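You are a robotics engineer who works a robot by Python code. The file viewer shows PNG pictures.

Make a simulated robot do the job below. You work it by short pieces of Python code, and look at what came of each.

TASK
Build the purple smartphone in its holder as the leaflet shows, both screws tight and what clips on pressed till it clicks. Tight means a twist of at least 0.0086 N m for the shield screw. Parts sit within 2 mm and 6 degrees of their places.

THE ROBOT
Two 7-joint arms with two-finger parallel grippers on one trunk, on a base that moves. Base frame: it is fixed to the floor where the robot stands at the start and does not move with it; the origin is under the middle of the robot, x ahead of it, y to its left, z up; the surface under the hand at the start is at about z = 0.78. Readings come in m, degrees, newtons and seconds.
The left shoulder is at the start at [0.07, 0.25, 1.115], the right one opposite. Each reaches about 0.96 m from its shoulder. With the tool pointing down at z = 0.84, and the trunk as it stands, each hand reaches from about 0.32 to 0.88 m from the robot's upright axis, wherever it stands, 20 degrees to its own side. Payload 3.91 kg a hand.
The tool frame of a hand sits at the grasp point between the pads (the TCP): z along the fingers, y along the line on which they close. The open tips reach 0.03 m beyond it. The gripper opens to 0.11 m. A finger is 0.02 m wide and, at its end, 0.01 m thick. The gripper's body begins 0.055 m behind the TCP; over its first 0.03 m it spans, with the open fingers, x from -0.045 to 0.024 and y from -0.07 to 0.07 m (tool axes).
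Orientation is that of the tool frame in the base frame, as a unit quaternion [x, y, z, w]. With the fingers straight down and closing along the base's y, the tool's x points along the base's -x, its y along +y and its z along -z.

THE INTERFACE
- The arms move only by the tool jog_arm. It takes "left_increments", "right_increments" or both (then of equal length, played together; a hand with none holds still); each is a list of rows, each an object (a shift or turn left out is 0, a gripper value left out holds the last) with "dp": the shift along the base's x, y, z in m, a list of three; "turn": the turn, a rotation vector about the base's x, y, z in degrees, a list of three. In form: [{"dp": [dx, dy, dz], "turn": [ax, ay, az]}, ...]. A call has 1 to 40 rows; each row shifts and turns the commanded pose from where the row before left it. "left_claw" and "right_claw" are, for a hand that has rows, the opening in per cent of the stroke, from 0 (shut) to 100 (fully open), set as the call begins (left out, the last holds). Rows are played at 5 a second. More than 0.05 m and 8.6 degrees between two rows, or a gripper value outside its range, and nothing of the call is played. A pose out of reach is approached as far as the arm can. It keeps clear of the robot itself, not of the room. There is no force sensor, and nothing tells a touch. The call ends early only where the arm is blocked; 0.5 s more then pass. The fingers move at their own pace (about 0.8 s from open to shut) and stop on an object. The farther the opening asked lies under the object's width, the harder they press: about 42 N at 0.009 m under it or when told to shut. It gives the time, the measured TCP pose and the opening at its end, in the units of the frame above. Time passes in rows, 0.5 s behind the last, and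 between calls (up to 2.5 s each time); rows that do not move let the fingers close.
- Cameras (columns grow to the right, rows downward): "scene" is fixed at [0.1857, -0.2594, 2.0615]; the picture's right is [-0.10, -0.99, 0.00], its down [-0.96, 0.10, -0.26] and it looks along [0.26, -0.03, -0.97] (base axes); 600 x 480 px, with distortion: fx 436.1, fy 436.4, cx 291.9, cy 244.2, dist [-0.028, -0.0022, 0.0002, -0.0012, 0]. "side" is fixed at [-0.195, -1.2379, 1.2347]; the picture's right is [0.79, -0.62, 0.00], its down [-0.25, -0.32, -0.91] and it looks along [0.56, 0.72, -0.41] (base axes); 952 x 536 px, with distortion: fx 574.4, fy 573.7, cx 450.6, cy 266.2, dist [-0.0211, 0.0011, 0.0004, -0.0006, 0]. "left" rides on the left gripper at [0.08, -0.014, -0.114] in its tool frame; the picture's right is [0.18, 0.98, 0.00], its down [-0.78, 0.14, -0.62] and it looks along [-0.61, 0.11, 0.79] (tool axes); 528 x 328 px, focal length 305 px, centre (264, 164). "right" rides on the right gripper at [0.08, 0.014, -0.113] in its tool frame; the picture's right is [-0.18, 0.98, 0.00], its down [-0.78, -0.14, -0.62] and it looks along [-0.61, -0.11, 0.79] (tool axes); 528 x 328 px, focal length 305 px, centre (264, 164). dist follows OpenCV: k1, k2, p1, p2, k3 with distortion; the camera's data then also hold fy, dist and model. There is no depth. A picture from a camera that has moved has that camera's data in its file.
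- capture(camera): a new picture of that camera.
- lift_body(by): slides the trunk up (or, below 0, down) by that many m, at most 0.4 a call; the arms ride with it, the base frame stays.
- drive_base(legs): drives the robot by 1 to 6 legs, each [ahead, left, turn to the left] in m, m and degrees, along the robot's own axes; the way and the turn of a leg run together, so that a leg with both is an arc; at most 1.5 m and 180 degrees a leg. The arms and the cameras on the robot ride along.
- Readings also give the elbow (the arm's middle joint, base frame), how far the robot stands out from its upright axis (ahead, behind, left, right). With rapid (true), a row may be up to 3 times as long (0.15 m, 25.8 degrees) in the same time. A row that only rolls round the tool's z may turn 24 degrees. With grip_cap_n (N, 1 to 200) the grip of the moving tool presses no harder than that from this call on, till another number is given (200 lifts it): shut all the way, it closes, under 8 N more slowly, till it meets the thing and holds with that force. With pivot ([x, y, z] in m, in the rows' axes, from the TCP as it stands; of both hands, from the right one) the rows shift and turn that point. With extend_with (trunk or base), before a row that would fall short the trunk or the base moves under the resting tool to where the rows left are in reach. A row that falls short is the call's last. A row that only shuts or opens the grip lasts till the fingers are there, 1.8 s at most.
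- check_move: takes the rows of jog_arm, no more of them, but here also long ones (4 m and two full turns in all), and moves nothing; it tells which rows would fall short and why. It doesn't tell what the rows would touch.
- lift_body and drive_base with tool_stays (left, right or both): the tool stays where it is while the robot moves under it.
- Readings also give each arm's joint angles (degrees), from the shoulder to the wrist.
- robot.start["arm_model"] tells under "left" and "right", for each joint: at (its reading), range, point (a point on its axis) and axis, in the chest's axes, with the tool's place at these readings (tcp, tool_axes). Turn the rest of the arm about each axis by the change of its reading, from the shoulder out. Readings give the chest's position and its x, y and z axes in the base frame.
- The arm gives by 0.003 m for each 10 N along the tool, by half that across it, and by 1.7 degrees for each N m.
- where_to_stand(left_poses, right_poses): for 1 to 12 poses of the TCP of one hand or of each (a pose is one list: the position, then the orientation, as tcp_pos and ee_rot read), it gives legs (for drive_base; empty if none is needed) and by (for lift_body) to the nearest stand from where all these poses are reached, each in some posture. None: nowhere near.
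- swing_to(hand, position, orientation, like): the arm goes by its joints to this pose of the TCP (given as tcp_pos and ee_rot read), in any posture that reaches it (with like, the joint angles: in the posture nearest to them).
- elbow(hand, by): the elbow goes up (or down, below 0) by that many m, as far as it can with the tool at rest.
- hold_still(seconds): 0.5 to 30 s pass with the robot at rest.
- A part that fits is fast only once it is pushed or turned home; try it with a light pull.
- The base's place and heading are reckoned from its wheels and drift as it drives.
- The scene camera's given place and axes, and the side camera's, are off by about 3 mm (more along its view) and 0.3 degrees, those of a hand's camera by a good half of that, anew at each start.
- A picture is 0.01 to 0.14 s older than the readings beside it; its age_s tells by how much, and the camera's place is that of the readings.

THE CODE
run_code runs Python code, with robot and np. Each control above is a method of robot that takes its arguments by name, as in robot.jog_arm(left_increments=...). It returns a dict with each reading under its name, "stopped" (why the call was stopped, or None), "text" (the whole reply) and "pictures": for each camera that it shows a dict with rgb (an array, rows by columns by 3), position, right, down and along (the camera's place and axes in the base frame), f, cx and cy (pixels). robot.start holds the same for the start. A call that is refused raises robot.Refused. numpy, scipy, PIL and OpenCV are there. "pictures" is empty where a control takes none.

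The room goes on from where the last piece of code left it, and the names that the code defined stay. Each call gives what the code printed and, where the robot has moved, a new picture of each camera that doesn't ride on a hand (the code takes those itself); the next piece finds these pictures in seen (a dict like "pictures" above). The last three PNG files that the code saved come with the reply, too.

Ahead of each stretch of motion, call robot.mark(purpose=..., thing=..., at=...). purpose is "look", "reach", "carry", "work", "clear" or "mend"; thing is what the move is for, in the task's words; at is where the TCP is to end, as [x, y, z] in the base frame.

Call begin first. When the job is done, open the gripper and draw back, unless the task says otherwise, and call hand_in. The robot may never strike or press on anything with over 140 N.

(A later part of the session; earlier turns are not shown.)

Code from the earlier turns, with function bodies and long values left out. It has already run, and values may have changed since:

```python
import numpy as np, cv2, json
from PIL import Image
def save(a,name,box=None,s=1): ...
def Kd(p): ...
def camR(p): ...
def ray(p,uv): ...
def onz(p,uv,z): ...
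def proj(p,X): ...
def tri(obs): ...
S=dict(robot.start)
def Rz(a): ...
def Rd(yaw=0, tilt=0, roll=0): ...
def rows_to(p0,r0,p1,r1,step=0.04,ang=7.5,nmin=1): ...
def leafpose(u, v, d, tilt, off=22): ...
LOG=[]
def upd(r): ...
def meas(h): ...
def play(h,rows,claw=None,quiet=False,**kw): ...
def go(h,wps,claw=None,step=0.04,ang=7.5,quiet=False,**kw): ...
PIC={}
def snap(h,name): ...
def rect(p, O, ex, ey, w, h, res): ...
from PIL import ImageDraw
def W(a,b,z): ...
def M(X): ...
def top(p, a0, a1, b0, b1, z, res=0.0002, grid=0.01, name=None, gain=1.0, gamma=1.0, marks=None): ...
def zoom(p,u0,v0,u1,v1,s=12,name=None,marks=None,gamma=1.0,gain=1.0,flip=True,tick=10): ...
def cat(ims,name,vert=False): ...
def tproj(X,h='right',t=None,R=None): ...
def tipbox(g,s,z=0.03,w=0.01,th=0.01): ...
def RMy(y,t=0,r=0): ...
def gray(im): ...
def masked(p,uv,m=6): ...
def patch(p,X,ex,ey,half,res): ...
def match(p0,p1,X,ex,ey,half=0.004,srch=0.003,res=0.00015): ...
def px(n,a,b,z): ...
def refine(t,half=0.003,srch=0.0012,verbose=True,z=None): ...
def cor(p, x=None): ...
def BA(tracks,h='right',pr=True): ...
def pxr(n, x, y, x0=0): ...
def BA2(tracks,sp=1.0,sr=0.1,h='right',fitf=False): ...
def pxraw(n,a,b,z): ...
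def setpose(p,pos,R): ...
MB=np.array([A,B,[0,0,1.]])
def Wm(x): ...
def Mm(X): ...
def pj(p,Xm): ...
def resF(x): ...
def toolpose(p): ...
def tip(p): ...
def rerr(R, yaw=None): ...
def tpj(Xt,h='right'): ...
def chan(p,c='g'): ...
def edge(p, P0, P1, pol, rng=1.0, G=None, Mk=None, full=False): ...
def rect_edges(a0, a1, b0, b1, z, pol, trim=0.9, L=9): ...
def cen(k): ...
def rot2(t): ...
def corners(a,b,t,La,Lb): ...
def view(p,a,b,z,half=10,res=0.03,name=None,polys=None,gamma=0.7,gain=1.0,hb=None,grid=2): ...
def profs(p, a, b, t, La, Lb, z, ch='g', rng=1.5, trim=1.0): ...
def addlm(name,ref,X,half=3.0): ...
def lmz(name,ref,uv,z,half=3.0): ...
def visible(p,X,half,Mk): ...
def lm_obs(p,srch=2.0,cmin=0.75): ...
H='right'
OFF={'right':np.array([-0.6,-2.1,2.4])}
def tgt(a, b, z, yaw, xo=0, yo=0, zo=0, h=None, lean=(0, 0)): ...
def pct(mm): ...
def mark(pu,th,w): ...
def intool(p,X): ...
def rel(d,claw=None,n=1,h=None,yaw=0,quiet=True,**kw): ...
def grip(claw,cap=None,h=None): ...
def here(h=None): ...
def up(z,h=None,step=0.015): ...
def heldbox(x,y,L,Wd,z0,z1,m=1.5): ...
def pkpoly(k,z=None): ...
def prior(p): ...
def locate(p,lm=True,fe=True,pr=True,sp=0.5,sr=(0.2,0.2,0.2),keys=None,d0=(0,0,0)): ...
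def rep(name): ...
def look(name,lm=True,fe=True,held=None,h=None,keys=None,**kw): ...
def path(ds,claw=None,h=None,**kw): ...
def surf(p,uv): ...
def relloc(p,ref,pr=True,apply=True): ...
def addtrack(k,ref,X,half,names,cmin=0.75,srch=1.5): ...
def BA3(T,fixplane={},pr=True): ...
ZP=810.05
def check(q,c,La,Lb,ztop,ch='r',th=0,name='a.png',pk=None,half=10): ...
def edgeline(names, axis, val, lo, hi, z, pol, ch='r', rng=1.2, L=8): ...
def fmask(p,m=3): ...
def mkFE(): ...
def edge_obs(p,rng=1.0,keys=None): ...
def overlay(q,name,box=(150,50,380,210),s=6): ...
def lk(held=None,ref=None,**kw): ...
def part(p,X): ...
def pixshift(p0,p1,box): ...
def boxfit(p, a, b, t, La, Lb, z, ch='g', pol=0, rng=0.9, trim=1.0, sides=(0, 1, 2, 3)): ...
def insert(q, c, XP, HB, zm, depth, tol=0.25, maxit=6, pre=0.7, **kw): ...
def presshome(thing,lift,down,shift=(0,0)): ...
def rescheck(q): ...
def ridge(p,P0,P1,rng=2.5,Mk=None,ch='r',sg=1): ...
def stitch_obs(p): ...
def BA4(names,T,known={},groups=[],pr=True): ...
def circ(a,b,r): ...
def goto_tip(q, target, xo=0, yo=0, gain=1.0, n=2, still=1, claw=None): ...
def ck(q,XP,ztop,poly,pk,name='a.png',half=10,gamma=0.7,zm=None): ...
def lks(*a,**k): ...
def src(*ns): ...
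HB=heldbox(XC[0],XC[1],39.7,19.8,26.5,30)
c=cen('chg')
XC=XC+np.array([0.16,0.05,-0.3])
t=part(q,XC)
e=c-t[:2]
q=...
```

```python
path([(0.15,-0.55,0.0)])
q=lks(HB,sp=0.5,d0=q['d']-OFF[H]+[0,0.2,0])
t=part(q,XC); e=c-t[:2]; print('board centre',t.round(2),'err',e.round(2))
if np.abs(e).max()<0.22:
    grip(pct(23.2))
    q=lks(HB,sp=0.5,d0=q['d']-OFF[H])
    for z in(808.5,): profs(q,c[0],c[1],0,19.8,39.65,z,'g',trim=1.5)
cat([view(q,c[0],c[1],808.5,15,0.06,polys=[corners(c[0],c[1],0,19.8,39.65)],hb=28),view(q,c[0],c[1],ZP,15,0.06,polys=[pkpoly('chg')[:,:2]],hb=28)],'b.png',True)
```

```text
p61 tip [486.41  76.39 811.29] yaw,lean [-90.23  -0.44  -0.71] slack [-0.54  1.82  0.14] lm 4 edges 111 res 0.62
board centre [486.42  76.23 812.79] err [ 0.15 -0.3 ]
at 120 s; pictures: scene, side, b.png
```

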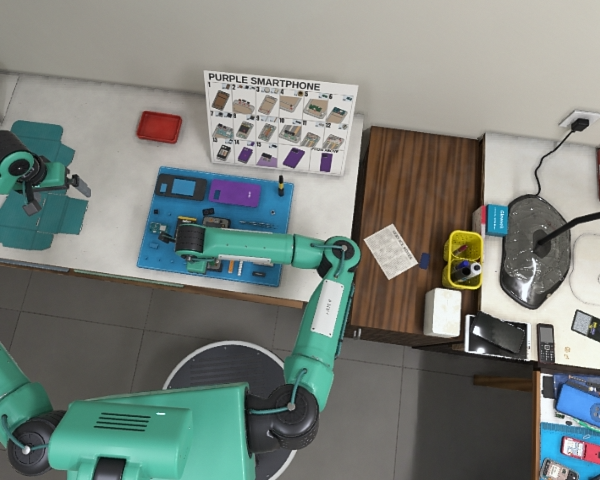

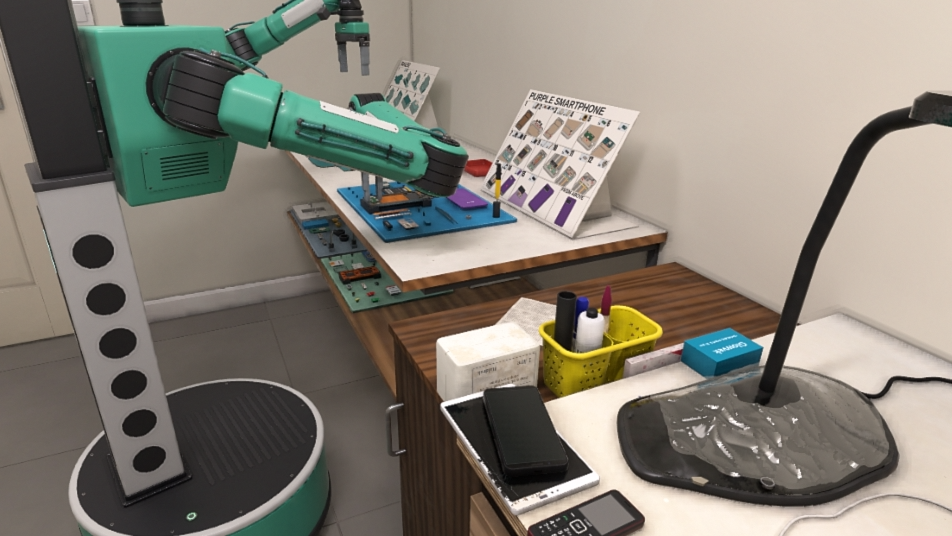

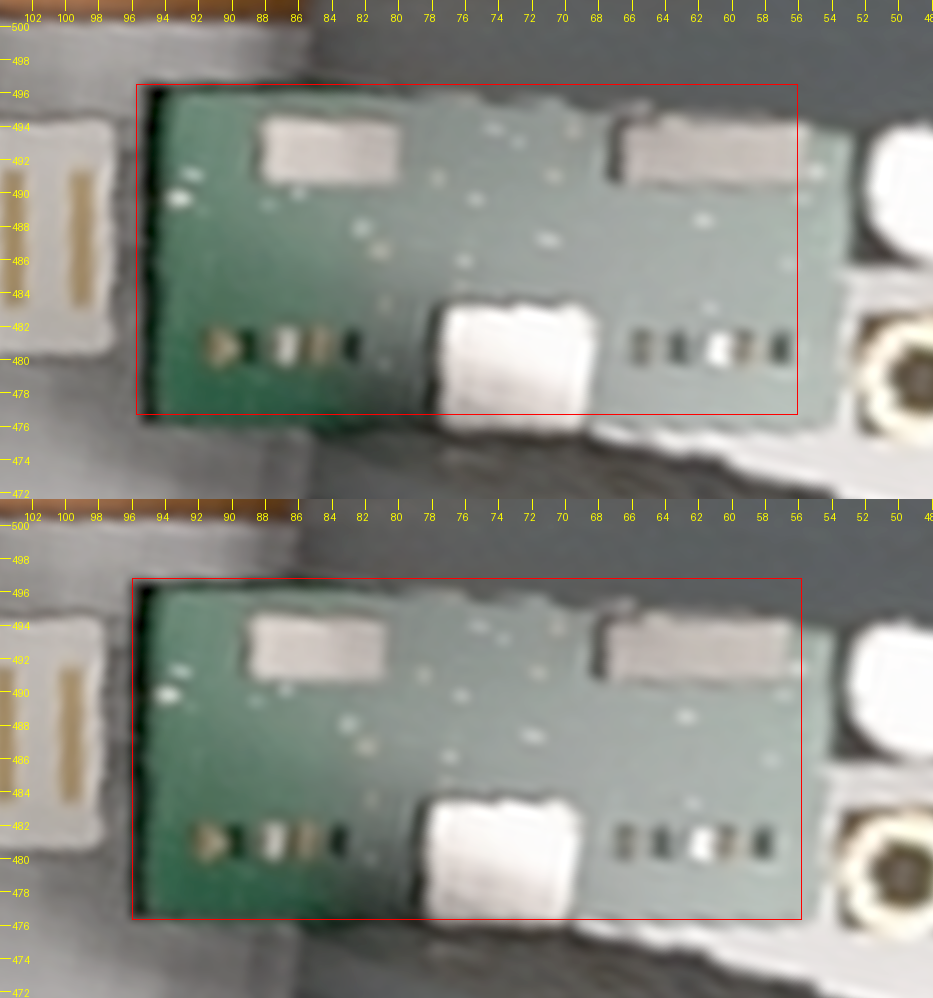

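```python
for l in LOG[-12:]:
    print(l[6],'cmd',Mm(l[1]).round(2),'meas',Mm(l[3]).round(2),'err',(Mm(l[3])-Mm(l[1])).round(2),'rot',(MB@(l[4]*l[2].inv()).as_rotvec(degrees=True)).round(2),l[5])
for n in ['p56','p57','p58','p59','p60','p61']:
    p=PIC[n]; print(n,Mm(p['tcp']).round(2),Mm(p['raw'][0]).round(2),p['d'].round(2),p.get('age_s'))
print(S['text'])
print(pixshift(PIC['p58'],PIC['p61'],(330,60,420,140)),pixshift(PIC['p58'],PIC['p61'],(240,84,275,140)))
```

```text
105.4 cmd [481.21  56.7  836.28] meas [483.58  54.01 839.4 ] err [ 2.37 -2.69  3.12] rot [-0.05 -0.24 -0.13] 0.0
106.4 cmd [481.21  58.7  851.28] meas [482.15  56.03 852.9 ] err [ 0.94 -2.67  1.62] rot [-0.17 -0.14 -0.13] 0.0
109.7 cmd [506.7 252.8 833.8] meas [508.31 252.23 833.7 ] err [ 1.61 -0.57 -0.1 ] rot [-0.26  0.39  0.15] 0.0287
110.9 cmd [507.76 251.58 823.97] meas [509.15 250.48 825.1 ] err [ 1.39 -1.1   1.13] rot [-0.35  0.47  0.06] 0.0229
112.2 cmd [508.26 251.88 823.67] meas [509.9  251.18 824.8 ] err [ 1.65 -0.7   1.13] rot [-0.4  -0.1   0.15] 0.0195
112.5 cmd [508.26 251.88 823.67] meas [509.9  251.18 824.8 ] err [ 1.65 -0.7   1.13] rot [-0.4  -0.1   0.15] 0.0195
115.1 cmd [483.73  78.96 842.2 ] meas [485.44  77.84 844.  ] err [ 1.72 -1.12  1.8 ] rot [ 0.07  0.09 -0.33] 0.0195
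116.4 cmd [483.48  79.93 838.61] meas [485.01  77.53 840.8 ] err [ 1.53 -2.4   2.19] rot [-0.2   0.3   0.11] 0.0195
117.4 cmd [483.46  79.3  838.21] meas [484.84  77.38 840.7 ] err [ 1.38 -1.92  2.49] rot [-0.2   0.3  -0.26] 0.0195
118.2 cmd [483.61  78.9  838.21] meas [484.86  77.29 840.7 ] err [ 1.25 -1.61  2.49] rot [-0.2   0.3  -0.36] 0.0195
119.0 cmd [483.66  78.8  838.46] meas [484.86  77.29 840.7 ] err [ 1.2  -1.51  2.24] rot [-0.2   0.3  -0.36] 0.0195
119.8 cmd [483.81  78.25 838.46] meas [484.86  77.29 840.7 ] err [ 1.05 -0.96  2.24] rot [-0.2   0.3  -0.36] 0.0195
p56 [484.86  76.46 843.5 ] [502.04 155.75 957.6 ] [ 3.14 -3.68  2.69] 0.096
p57 [484.98  77.63 840.7 ] [500.95 156.82 953.4 ] [ 3.11 -3.21  2.76] 0.096
p58 [484.86  77.29 840.7 ] [502.24 157.45 954.1 ] [ 2.96 -2.9   3.1 ] 0.112
p59 [484.86  77.29 840.7 ] [502.27 157.35 954.1 ] [ 2.81 -2.51  3.08] 0.112
p60 [484.86  77.29 840.7 ] [502.27 157.35 954.1 ] [ 2.76 -2.4   2.85] 0.112
p61 [484.86  77.29 840.7 ] [502.27 157.35 954.1 ] [ 2.6  -1.86  2.83] 0.112
clock: 120.3
left_tcp_pos: [0.6185, 0.2501, 1.1109]
left_ee_rot: [0.001, 1.0, 0.0, -0.001]
left_finger_gap: 0.1102
left_joint angles: [93.4, 40.1, -66.7, 89.5, 92.5, -115.5, 50.5]
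left_elbow: [0.385, 0.4952, 1.1439]
right_tcp_pos: [0.4893, -0.0406, 0.8407]
right_ee_rot: [0.788, 0.615, -0.003, -0.001]
right_finger_gap: 0.0195
right_joint angles: [67.7, 24.9, -77.6, 110.3, -108.1, 99.2, 5.7]
right_elbow: [0.4145, -0.402, 0.9833]
trunk travel left (down, up): [-0.55, 0.39]
robot x, y, heading: [-0.0026, -0.0034, -0.0]
stands out: [0.677, 0.29, 0.579, 0.471]
chest position: [0.0053, 0.0017, 1.1168]
chest axes: [[1.0, 0.0, -0.0042], [0.0, 1.0, -0.0007], [0.0042, 0.0007, 1.0]]
(np.float64(0.0), np.float64(0.0), 1.0) (np.float64(0.0), np.float64(0.0), 1.0)
at 120 s; pictures: none, as the robot has not moved
```

```python
path([(0.1,-0.4,0.1),(0,0,0)])
q=lks(HB,sp=0.5,d0=q['d']-OFF[H]+[0,0.2,0])
t=part(q,XC); e=c-t[:2]; print('board centre',t.round(2),'err',e.round(2), S['right_joint angles'])
if np.abs(e).max()<0.22:
    grip(pct(23.2))
    q=lks(HB,sp=0.5,d0=q['d']-OFF[H])
    for z in(808.5,): profs(q,c[0],c[1],0,19.8,39.65,z,'g',trim=1.5)
cat([view(q,c[0],c[1],808.5,15,0.06,polys=[corners(c[0],c[1],0,19.8,39.65)],hb=28),view(q,c[0],c[1],ZP,15,0.06,polys=[pkpoly('chg')[:,:2]],hb=28)],'b.png',True)
```

```text
p62 tip [486.39  75.79 811.27] yaw,lean [-90.36  -0.46  -0.65] slack [-0.66  1.62  0.02] lm 4 edges 110 res 0.67
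board centre [486.4   75.63 812.76] err [0.17 0.3 ] [67.7, 25.1, -77.6, 110.4, -108.0, 99.1, 5.6]
at 121 s; pictures: scene, side, b.png
```

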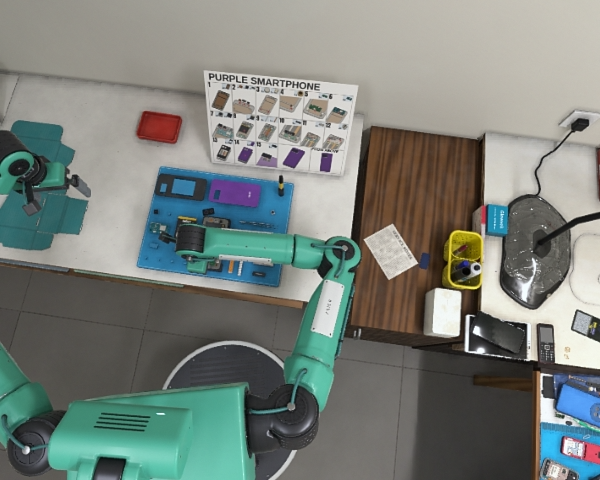

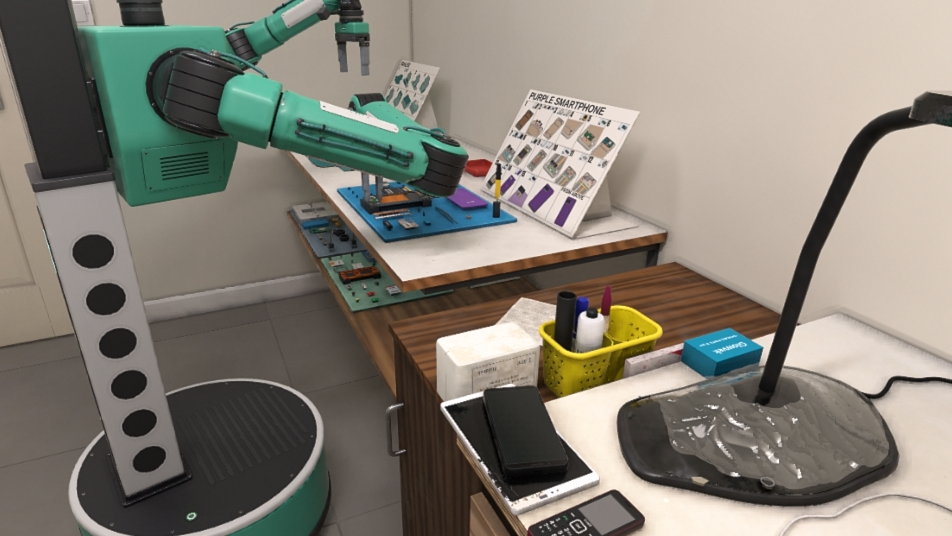

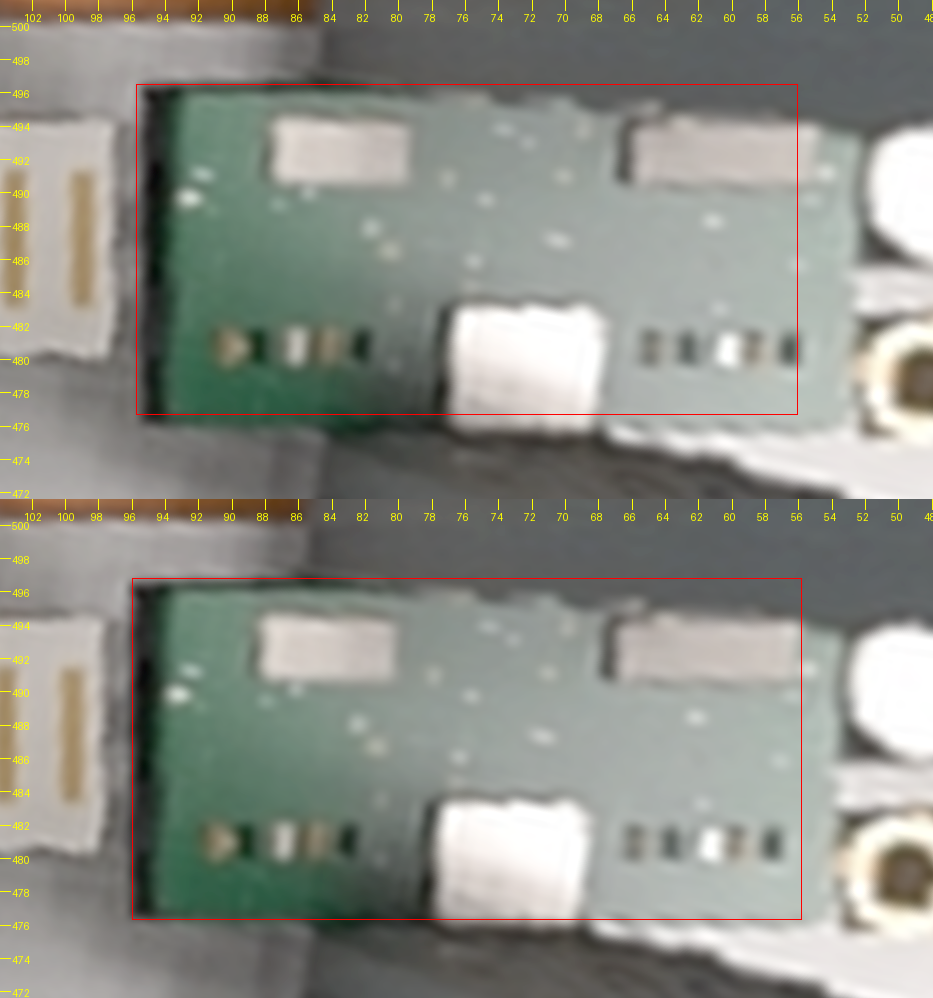

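```python
grip(pct(23.2))
q=lks(HB,sp=0.5,d0=q['d']-OFF[H])
for z in(808.5,): profs(q,c[0],c[1],0,19.8,39.65,z,'g',trim=1.5)
cat([view(q,c[0],c[1],808.5,15,0.06,polys=[corners(c[0],c[1],0,19.8,39.65)],hb=28),view(q,c[0],c[1],ZP,15,0.06,polys=[pkpoly('chg')[:,:2]],hb=28)],'b.png',True)
```

```text
gap 0.0228 t 121.9
  p63 tip [487.56  75.68 811.14] yaw,lean [-90.36  -0.6   -0.64] slack [ 0.5   1.51 -0.11] lm 4 edges 107 res 0.7
   +a slope 0.06 [(-0.3, -34), (0.54, 77), (1.35, -41)]
   -b slope -0.69 [(0.33, -54), (1.32, 90)]
   -a slope -0.20 [(-0.57, -76), (0.66, 68)]
   +b slope 0.42 [(-1.05, -41), (-0.15, 95), (1.32, 54)]
at 122 s; pictures: scene, side, b.png
```

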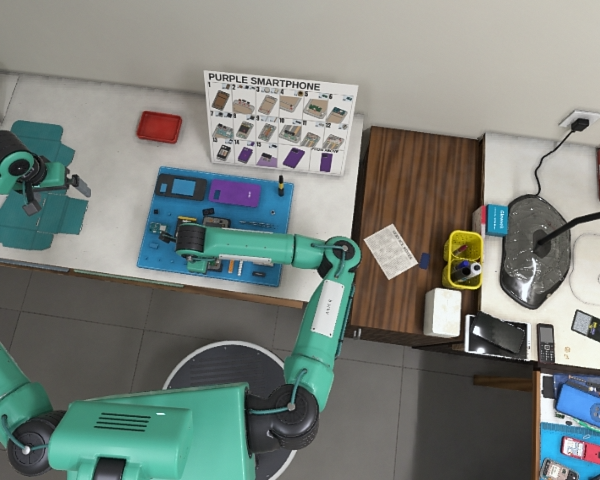

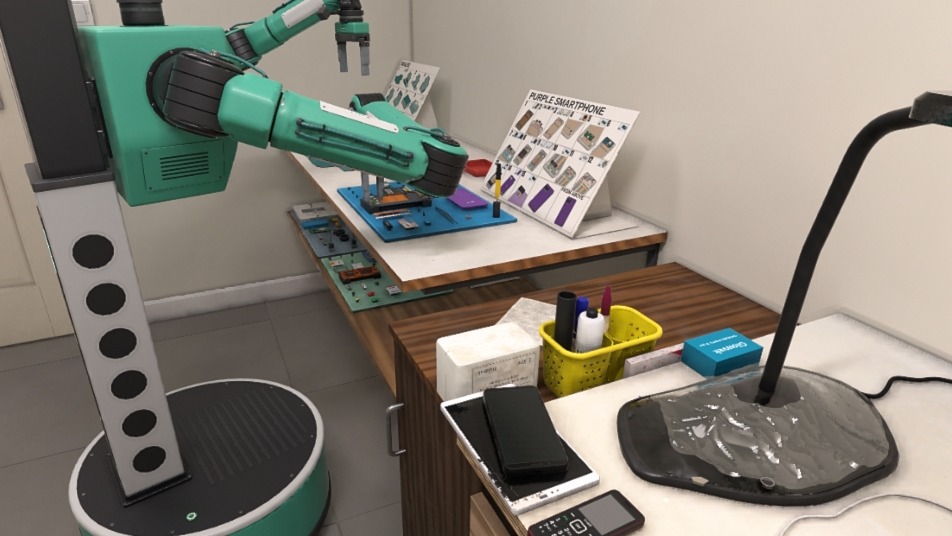

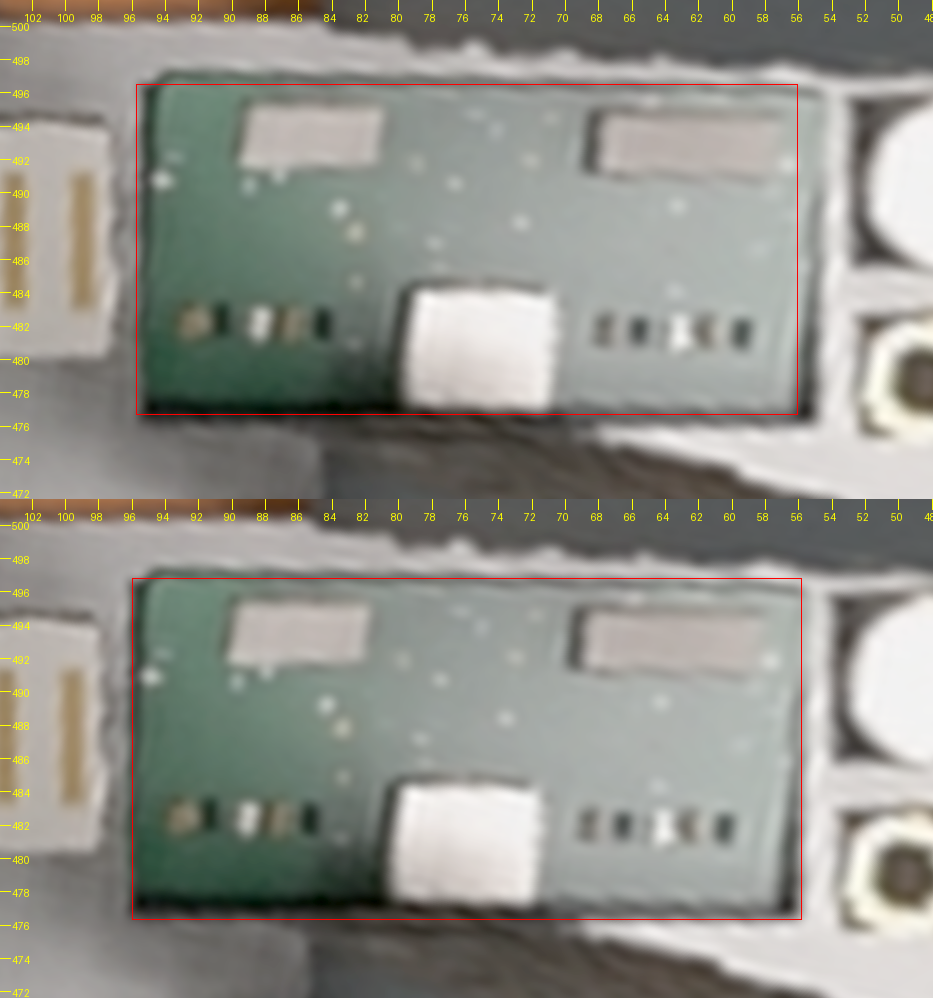

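```python
OFF[H]=np.array([3.0,-2.9,2.4])
w=tgt(493.6,76,813.6,-90,0,10,lean=(-9,0))
mark('mend','charging board',tgt(491.5,76,809.7,-90,0,10,lean=(-9,0)))
path([(0,0,3.5)])
go(H,[tgt(495,76,815,-90,0,10,lean=(-9,0))+(0.003,),w],claw=0,ang=3)
q=lks(HB,sp=0.7); print('low edge',part(q,[0,10,30]).round(2),S['right_finger_gap'])
overlay(q,'a.png',(200,50,330,170),8)
```

```text
right t 124.3 pos [ 0.4927 -0.0397  0.8436] err mm [ 2.5 -0.5  1.2] rot err [ 0.01  0.4  -0.22] gap 0.0002 stopped None
  p64 tip [484.33  76.59 814.92] yaw,lean [-90.36  -9.52  -0.93] slack [ 0.61  0.59 -0.25] lm 4 edges 115 res 0.68
low edge [494.19  76.53 813.26] 0.0002
at 125 s; pictures: scene, side, a.png
```

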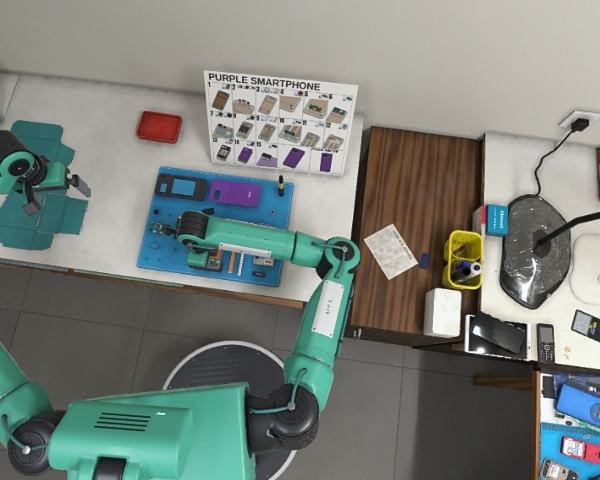

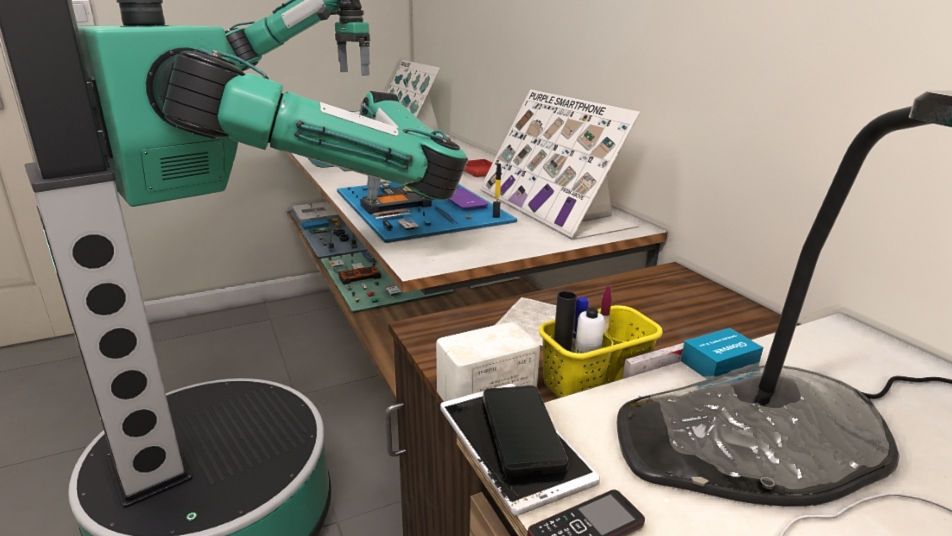

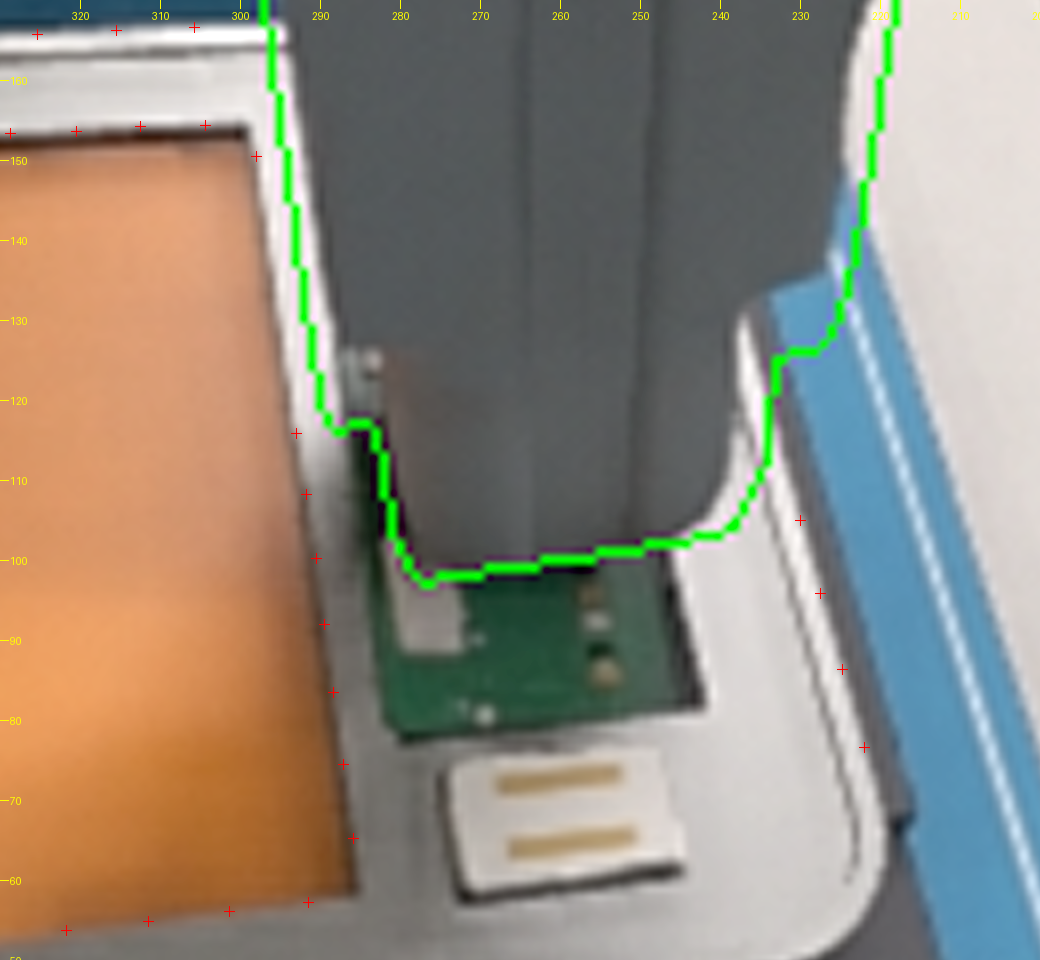

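```python
path([(0,0,-1.4),(-0.8,0,-0.8),(-1.0,0,-0.5),(-1.0,0,-0.3)])
q=lks(HB,sp=0.8,d0=q['d']-OFF[H]); print('low edge',part(q,[0,10,30]).round(2),S['right_finger_gap'])
cat([zoom(PIC['p64'],230,55,310,130,7),zoom(q,230,55,310,130,7)],'a.png')
```

```text
p65 tip [481.7   76.41 811.91] yaw,lean [-90.38  -9.52  -0.9 ] slack [ 0.78  0.41 -0.26] lm 4 edges 118 res 0.85
low edge [491.56  76.35 810.25] 0.0002
at 127 s; pictures: scene, side, a.png
```

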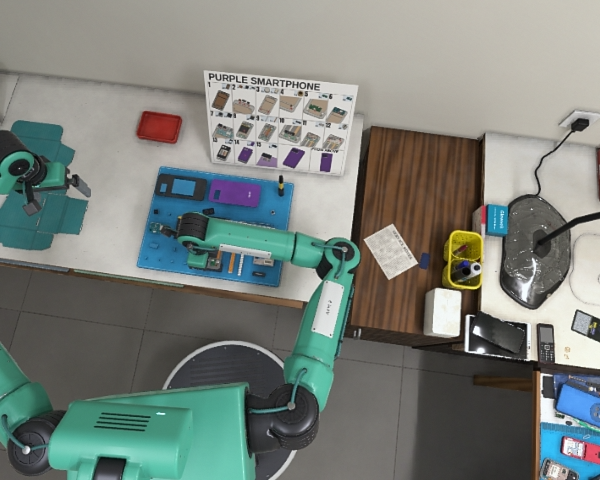

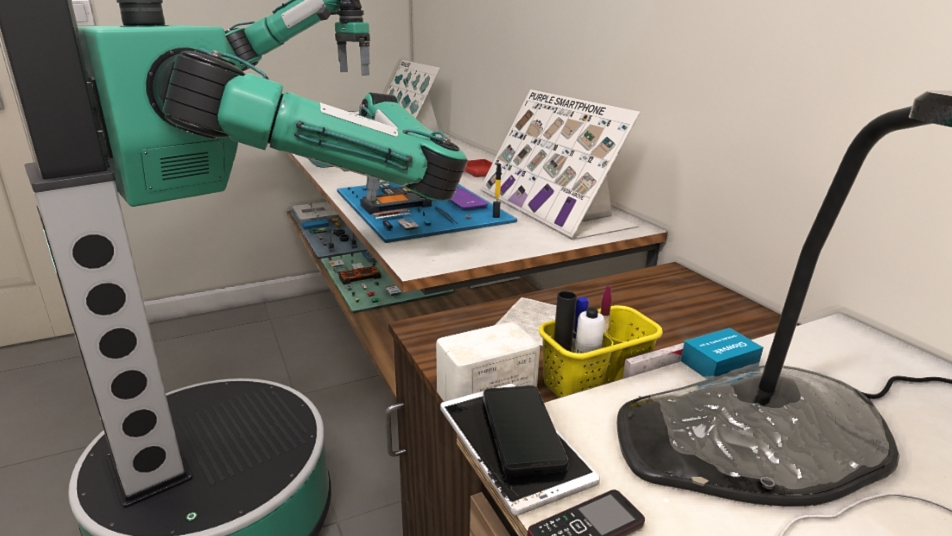

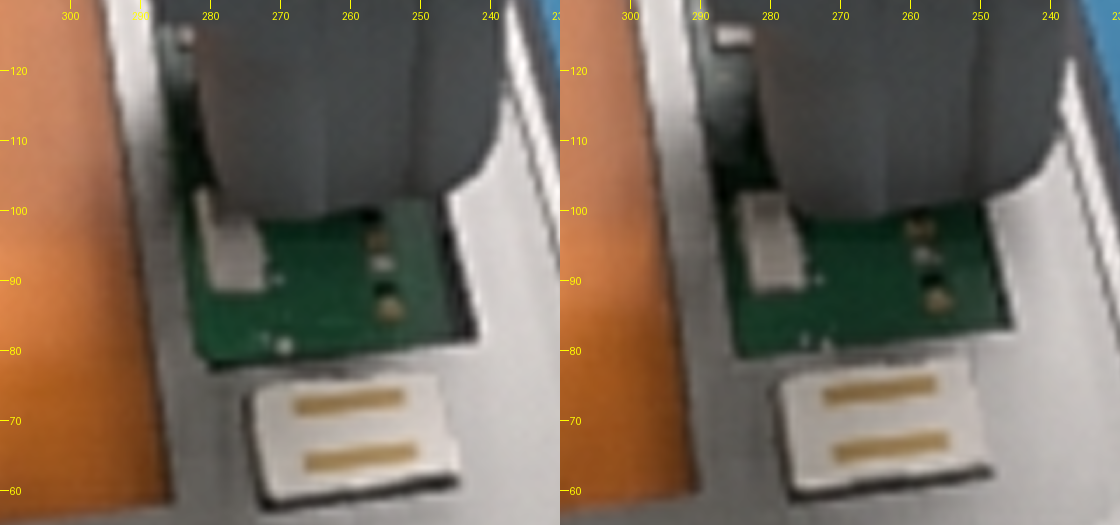

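```python
mark('work','charging board',up(here()[2]-1.5))
path([(1.0,0,-1.3),(0.5,0,-1.3),(0,0,-1.3)])
q=lks(HB,sp=1.0,d0=q['d']-OFF[H]+[0,0,2.5]); print('low edge',part(q,[0,10,30]).round(2),S['right_finger_gap'])
cat([zoom(PIC['p65'],230,55,310,130,7),zoom(q,230,55,310,130,7)],'a.png')
# main board, from the stored pictures
for n in('p53','p54','p55'):
    print(n); boxfit(PIC[n],568.6,246.0,0,31.8,58.6,797.1,'b',rng=1.0)
view(PIC['M3'],590,76,ZP,24,0.07,'b.png',[pkpoly('main')[:,:2],circ(599.7,52,2.5),circ(580.8,99.8,2.5)],hb=40)
view(PIC['p54'],568.6,246,797.1,24,0.07,'c.png',[corners(568.6,246,0,31.8,58.6)],hb=40)
```

```text
p66 tip [482.83  76.86 810.56] yaw,lean [-90.31  -9.53  -0.83] slack [0.41 0.86 2.3 ] lm 4 edges 117 res 0.81
low edge [492.69  76.81 808.9 ] 0.0002
p53
   +a off -0.32 turn 0.5 n 15 sd 0.44
   -b off -0.13 turn 1.2 n 9 sd 0.29
   -a off -0.22 turn 0.3 n 17 sd 0.31
   +b off -0.15 turn 0.2 n 9 sd 0.07
p54
   +a off -0.45 turn -0.1 n 18 sd 0.36
   -b off -0.41 turn 0.2 n 9 sd 0.35
   -a off 0.09 turn -0.2 n 16 sd 0.24
   +b off -0.10 turn 0.1 n 9 sd 0.06
p55
   +a off -0.28 turn 0.6 n 17 sd 0.53
   -b off -0.30 turn -0.1 n 8 sd 0.34
   -a off -0.09 turn 0.0 n 18 sd 0.31
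   +b off -0.15 turn 0.3 n 9 sd 0.05
at 128 s; pictures: scene, side, a.png, b.png, c.png
```

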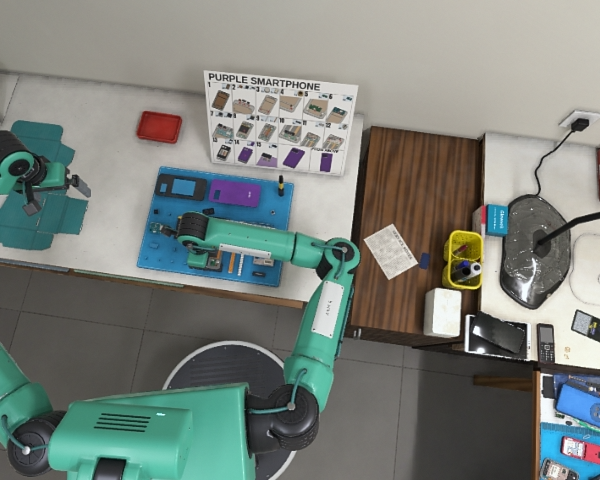

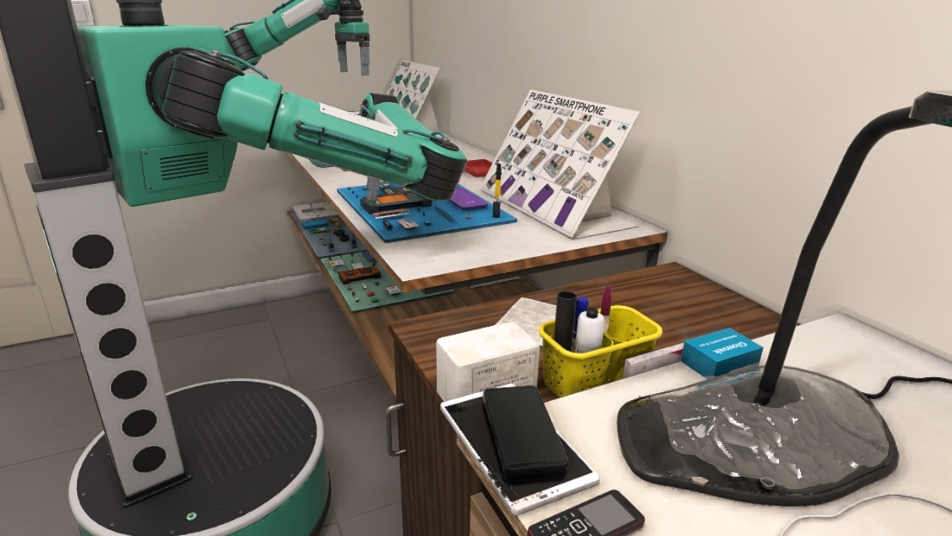

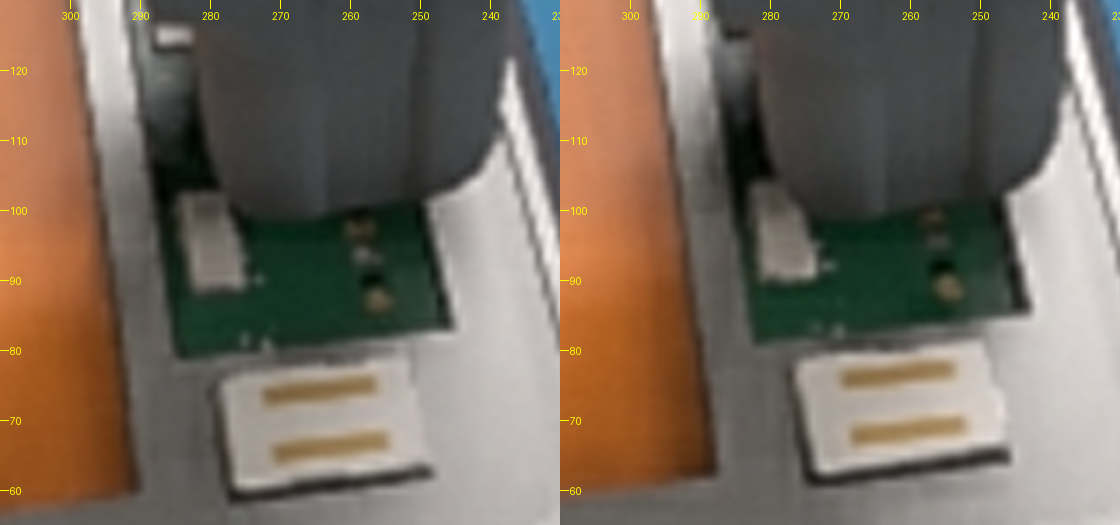

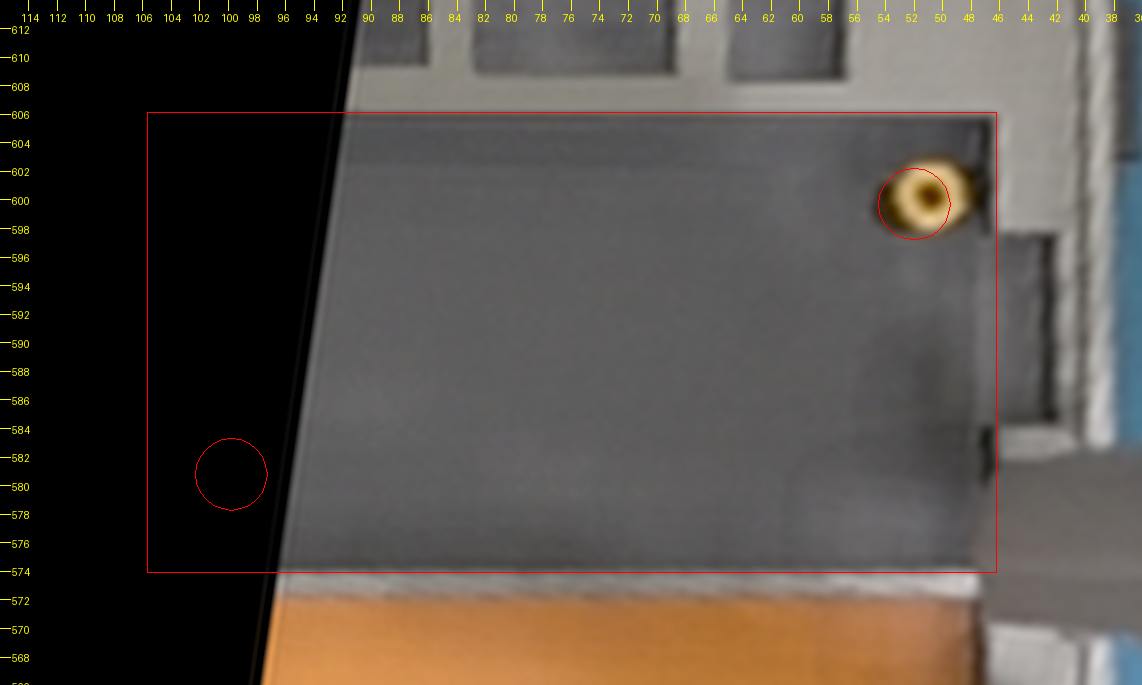

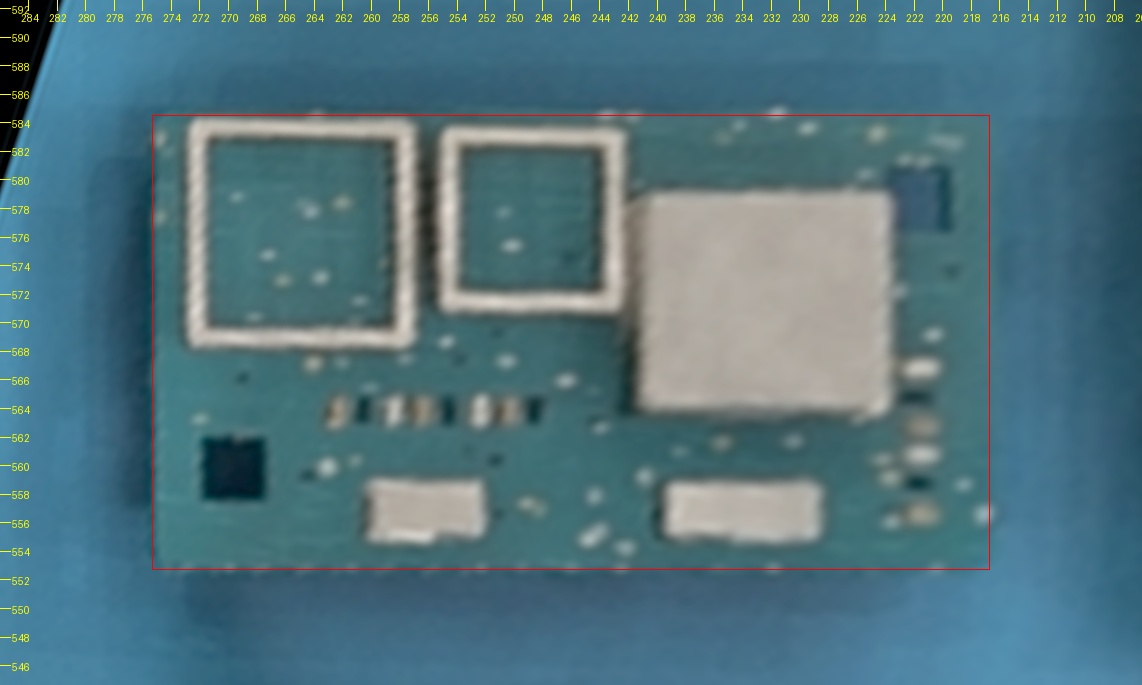

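```python
ims=[]
for n in ['M2','M3','s12','p11','p66','p57']:
    for X in [(599.7,52.0,812.3),(580.8,99.8,812.3)]:
        p=PIC[n]
        if visible(p,X,4,fmask(p,0)):
            I=view(p,X[0],X[1],X[2],7,0.045,polys=[circ(X[0],X[1],2.2)]); ImageDraw.Draw(I).text((100,280),n,fill=(255,0,0)); ims.append(I)
print(len(ims))
h=(len(ims)+1)//2
cat([cat(ims[:h],'a.png'),cat(ims[h:],'a.png')],'a.png',True)
ims=[]
for n in['p54','p53','N2','N1']:
    for X in [(559.8,269.7,797.1),(578.7,221.7,797.1)]:
        p=PIC[n]
        if visible(p,X,3,fmask(p,0)):
            I=view(p,X[0],X[1],X[2],7,0.045,polys=[corners(X[0],X[1],0,4.4,4.4)]); ImageDraw.Draw(I).text((100,280),n,fill=(255,0,0)); ims.append(I)
h=(len(ims)+1)//2
cat([cat(ims[:h],'b.png'),cat(ims[h:],'b.png')],'b.png',True)
print([n for n in PIC if n[0] not in 'pse'])
```

```text
9
['L1', 'L2', 'L3', 'L4', 'L5', 'M1', 'M2', 'tmp', 'M3', 'M4', 'S0', 'M4b', 'N1', 'N2', 'N3', 'N4']
at 128 s; pictures: a.png, b.png
```

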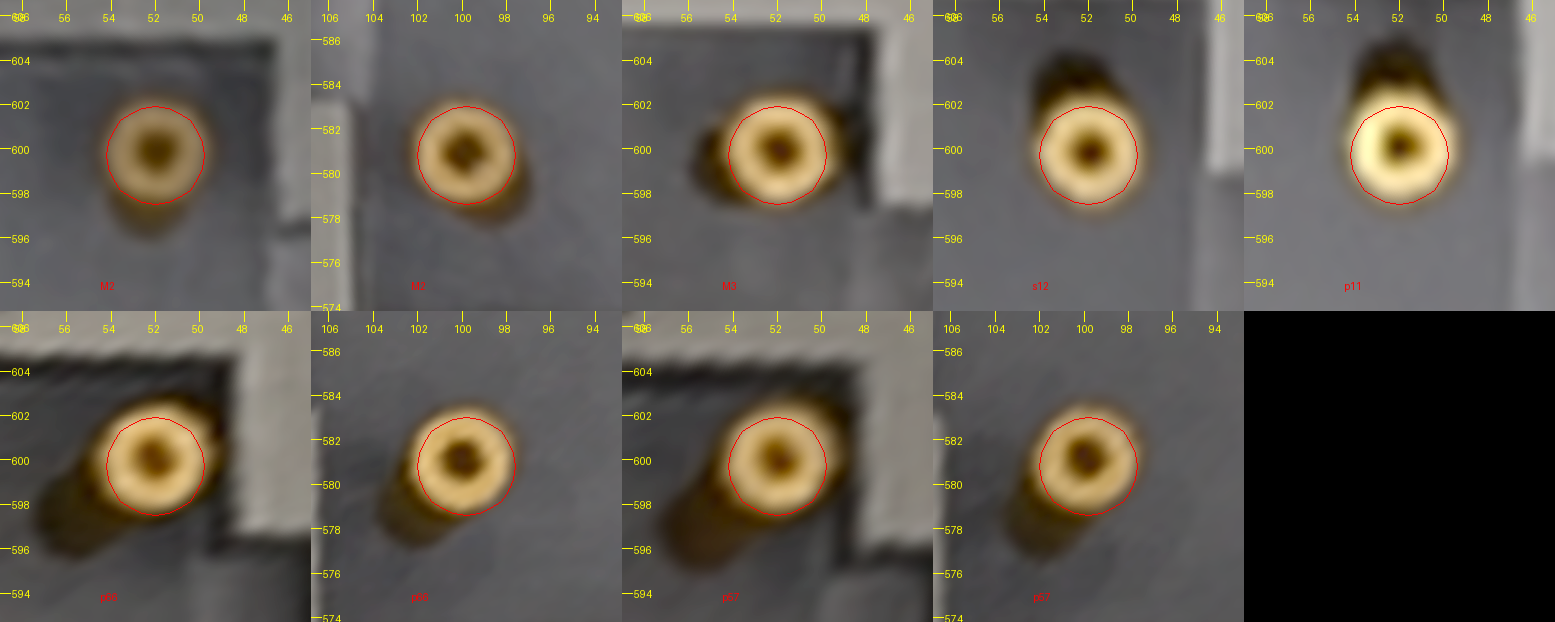

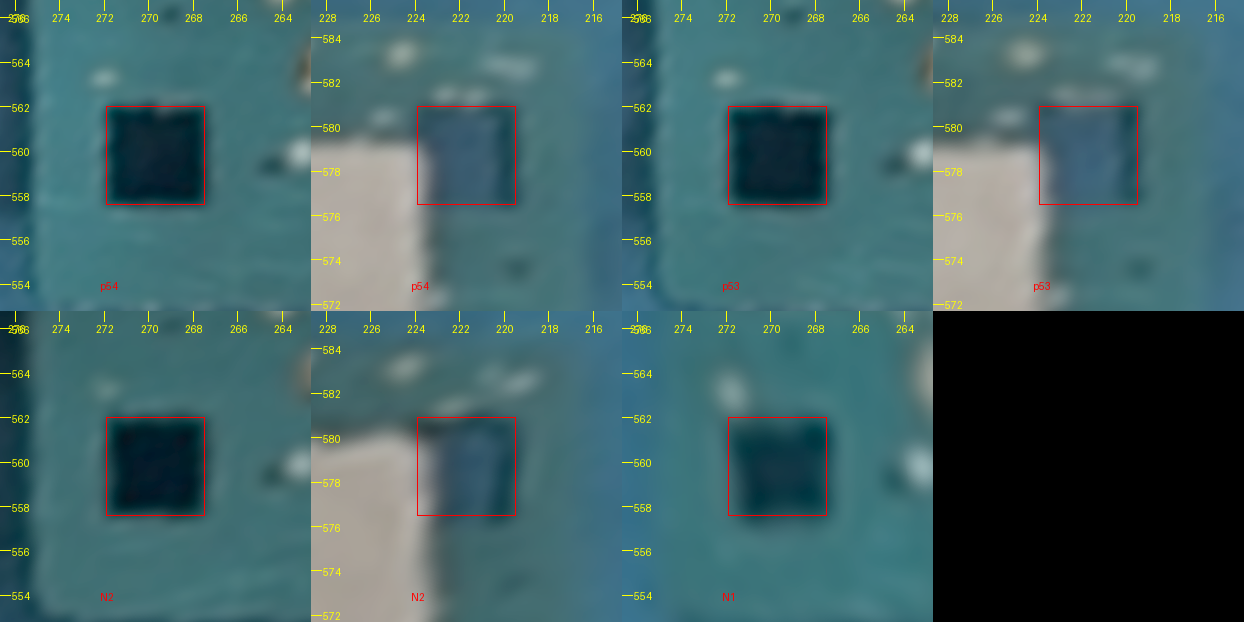

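```python
cat([Image.fromarray(PIC[n]['rgb']) for n in ['L1','L2']],'a.png'); 
A1=cat([Image.fromarray(PIC[n]['rgb']) for n in ['L1','L2']],'a.png'); A2=cat([Image.fromarray(PIC[n]['rgb']) for n in ['L3','L4','L5']],'a.png'); cat([A1,A2],'a.png',True)
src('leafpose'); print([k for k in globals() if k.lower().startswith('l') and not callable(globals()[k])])
```

```text
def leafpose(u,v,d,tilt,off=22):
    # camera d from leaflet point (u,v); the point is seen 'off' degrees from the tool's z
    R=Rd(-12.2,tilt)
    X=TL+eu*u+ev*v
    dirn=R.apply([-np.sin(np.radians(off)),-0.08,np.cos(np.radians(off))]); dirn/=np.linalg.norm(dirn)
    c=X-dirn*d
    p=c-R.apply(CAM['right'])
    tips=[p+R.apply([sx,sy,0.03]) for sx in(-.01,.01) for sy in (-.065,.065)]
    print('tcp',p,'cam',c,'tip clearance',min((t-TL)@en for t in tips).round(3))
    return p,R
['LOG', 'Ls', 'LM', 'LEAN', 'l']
at 128 s; pictures: a.png
```

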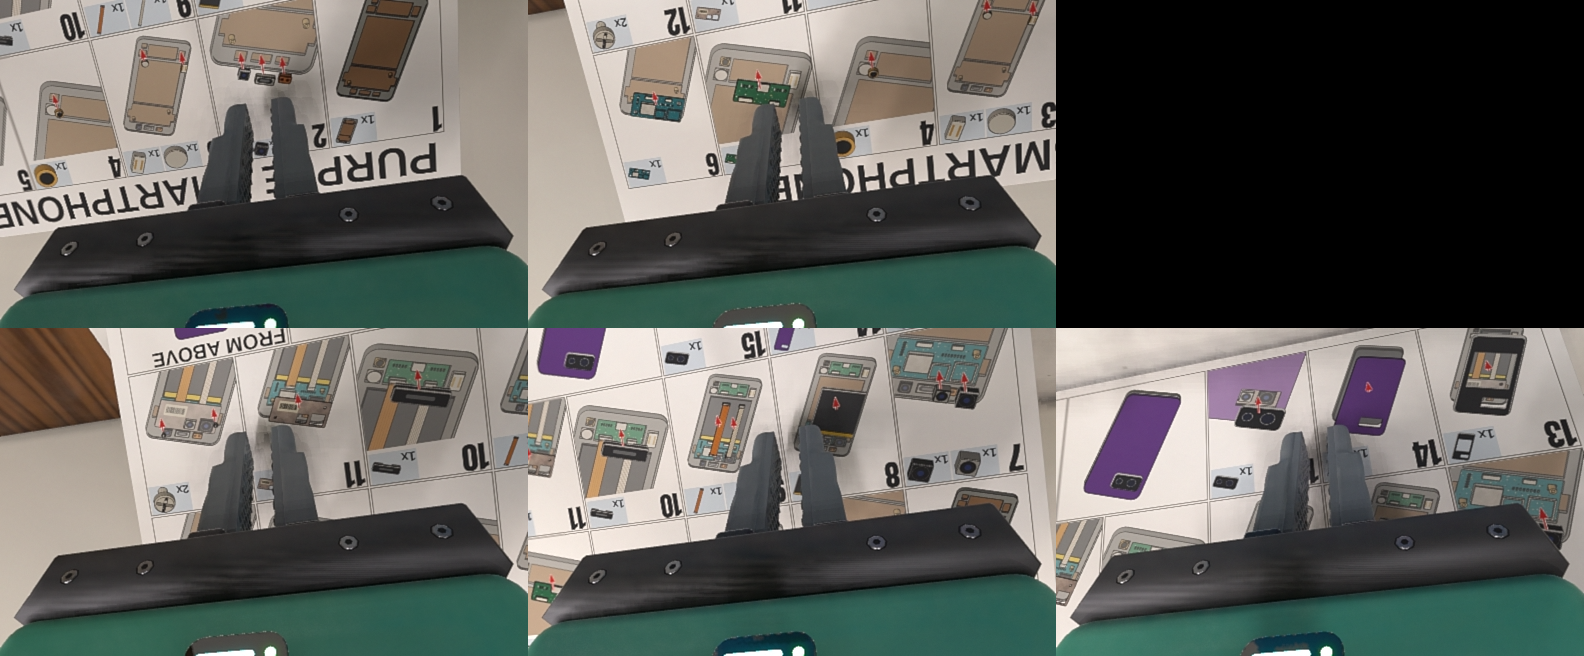

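```python
cat([zoom(PIC['L2'],80,35,180,130,7,tick=50),zoom(PIC['L4'],350,0,475,95,7,tick=50)],'a.png')
cat([zoom(PIC['L3'],135,15,250,130,7,tick=50),zoom(PIC['L3'],250,0,360,115,7,tick=50)],'b.png')
cat([zoom(PIC['L4'],145,35,255,155,7,tick=50),zoom(PIC['L3'],350,10,490,130,6,tick=50)],'c.png')
```

```text
at 128 s; pictures: a.png, b.png, c.png
```

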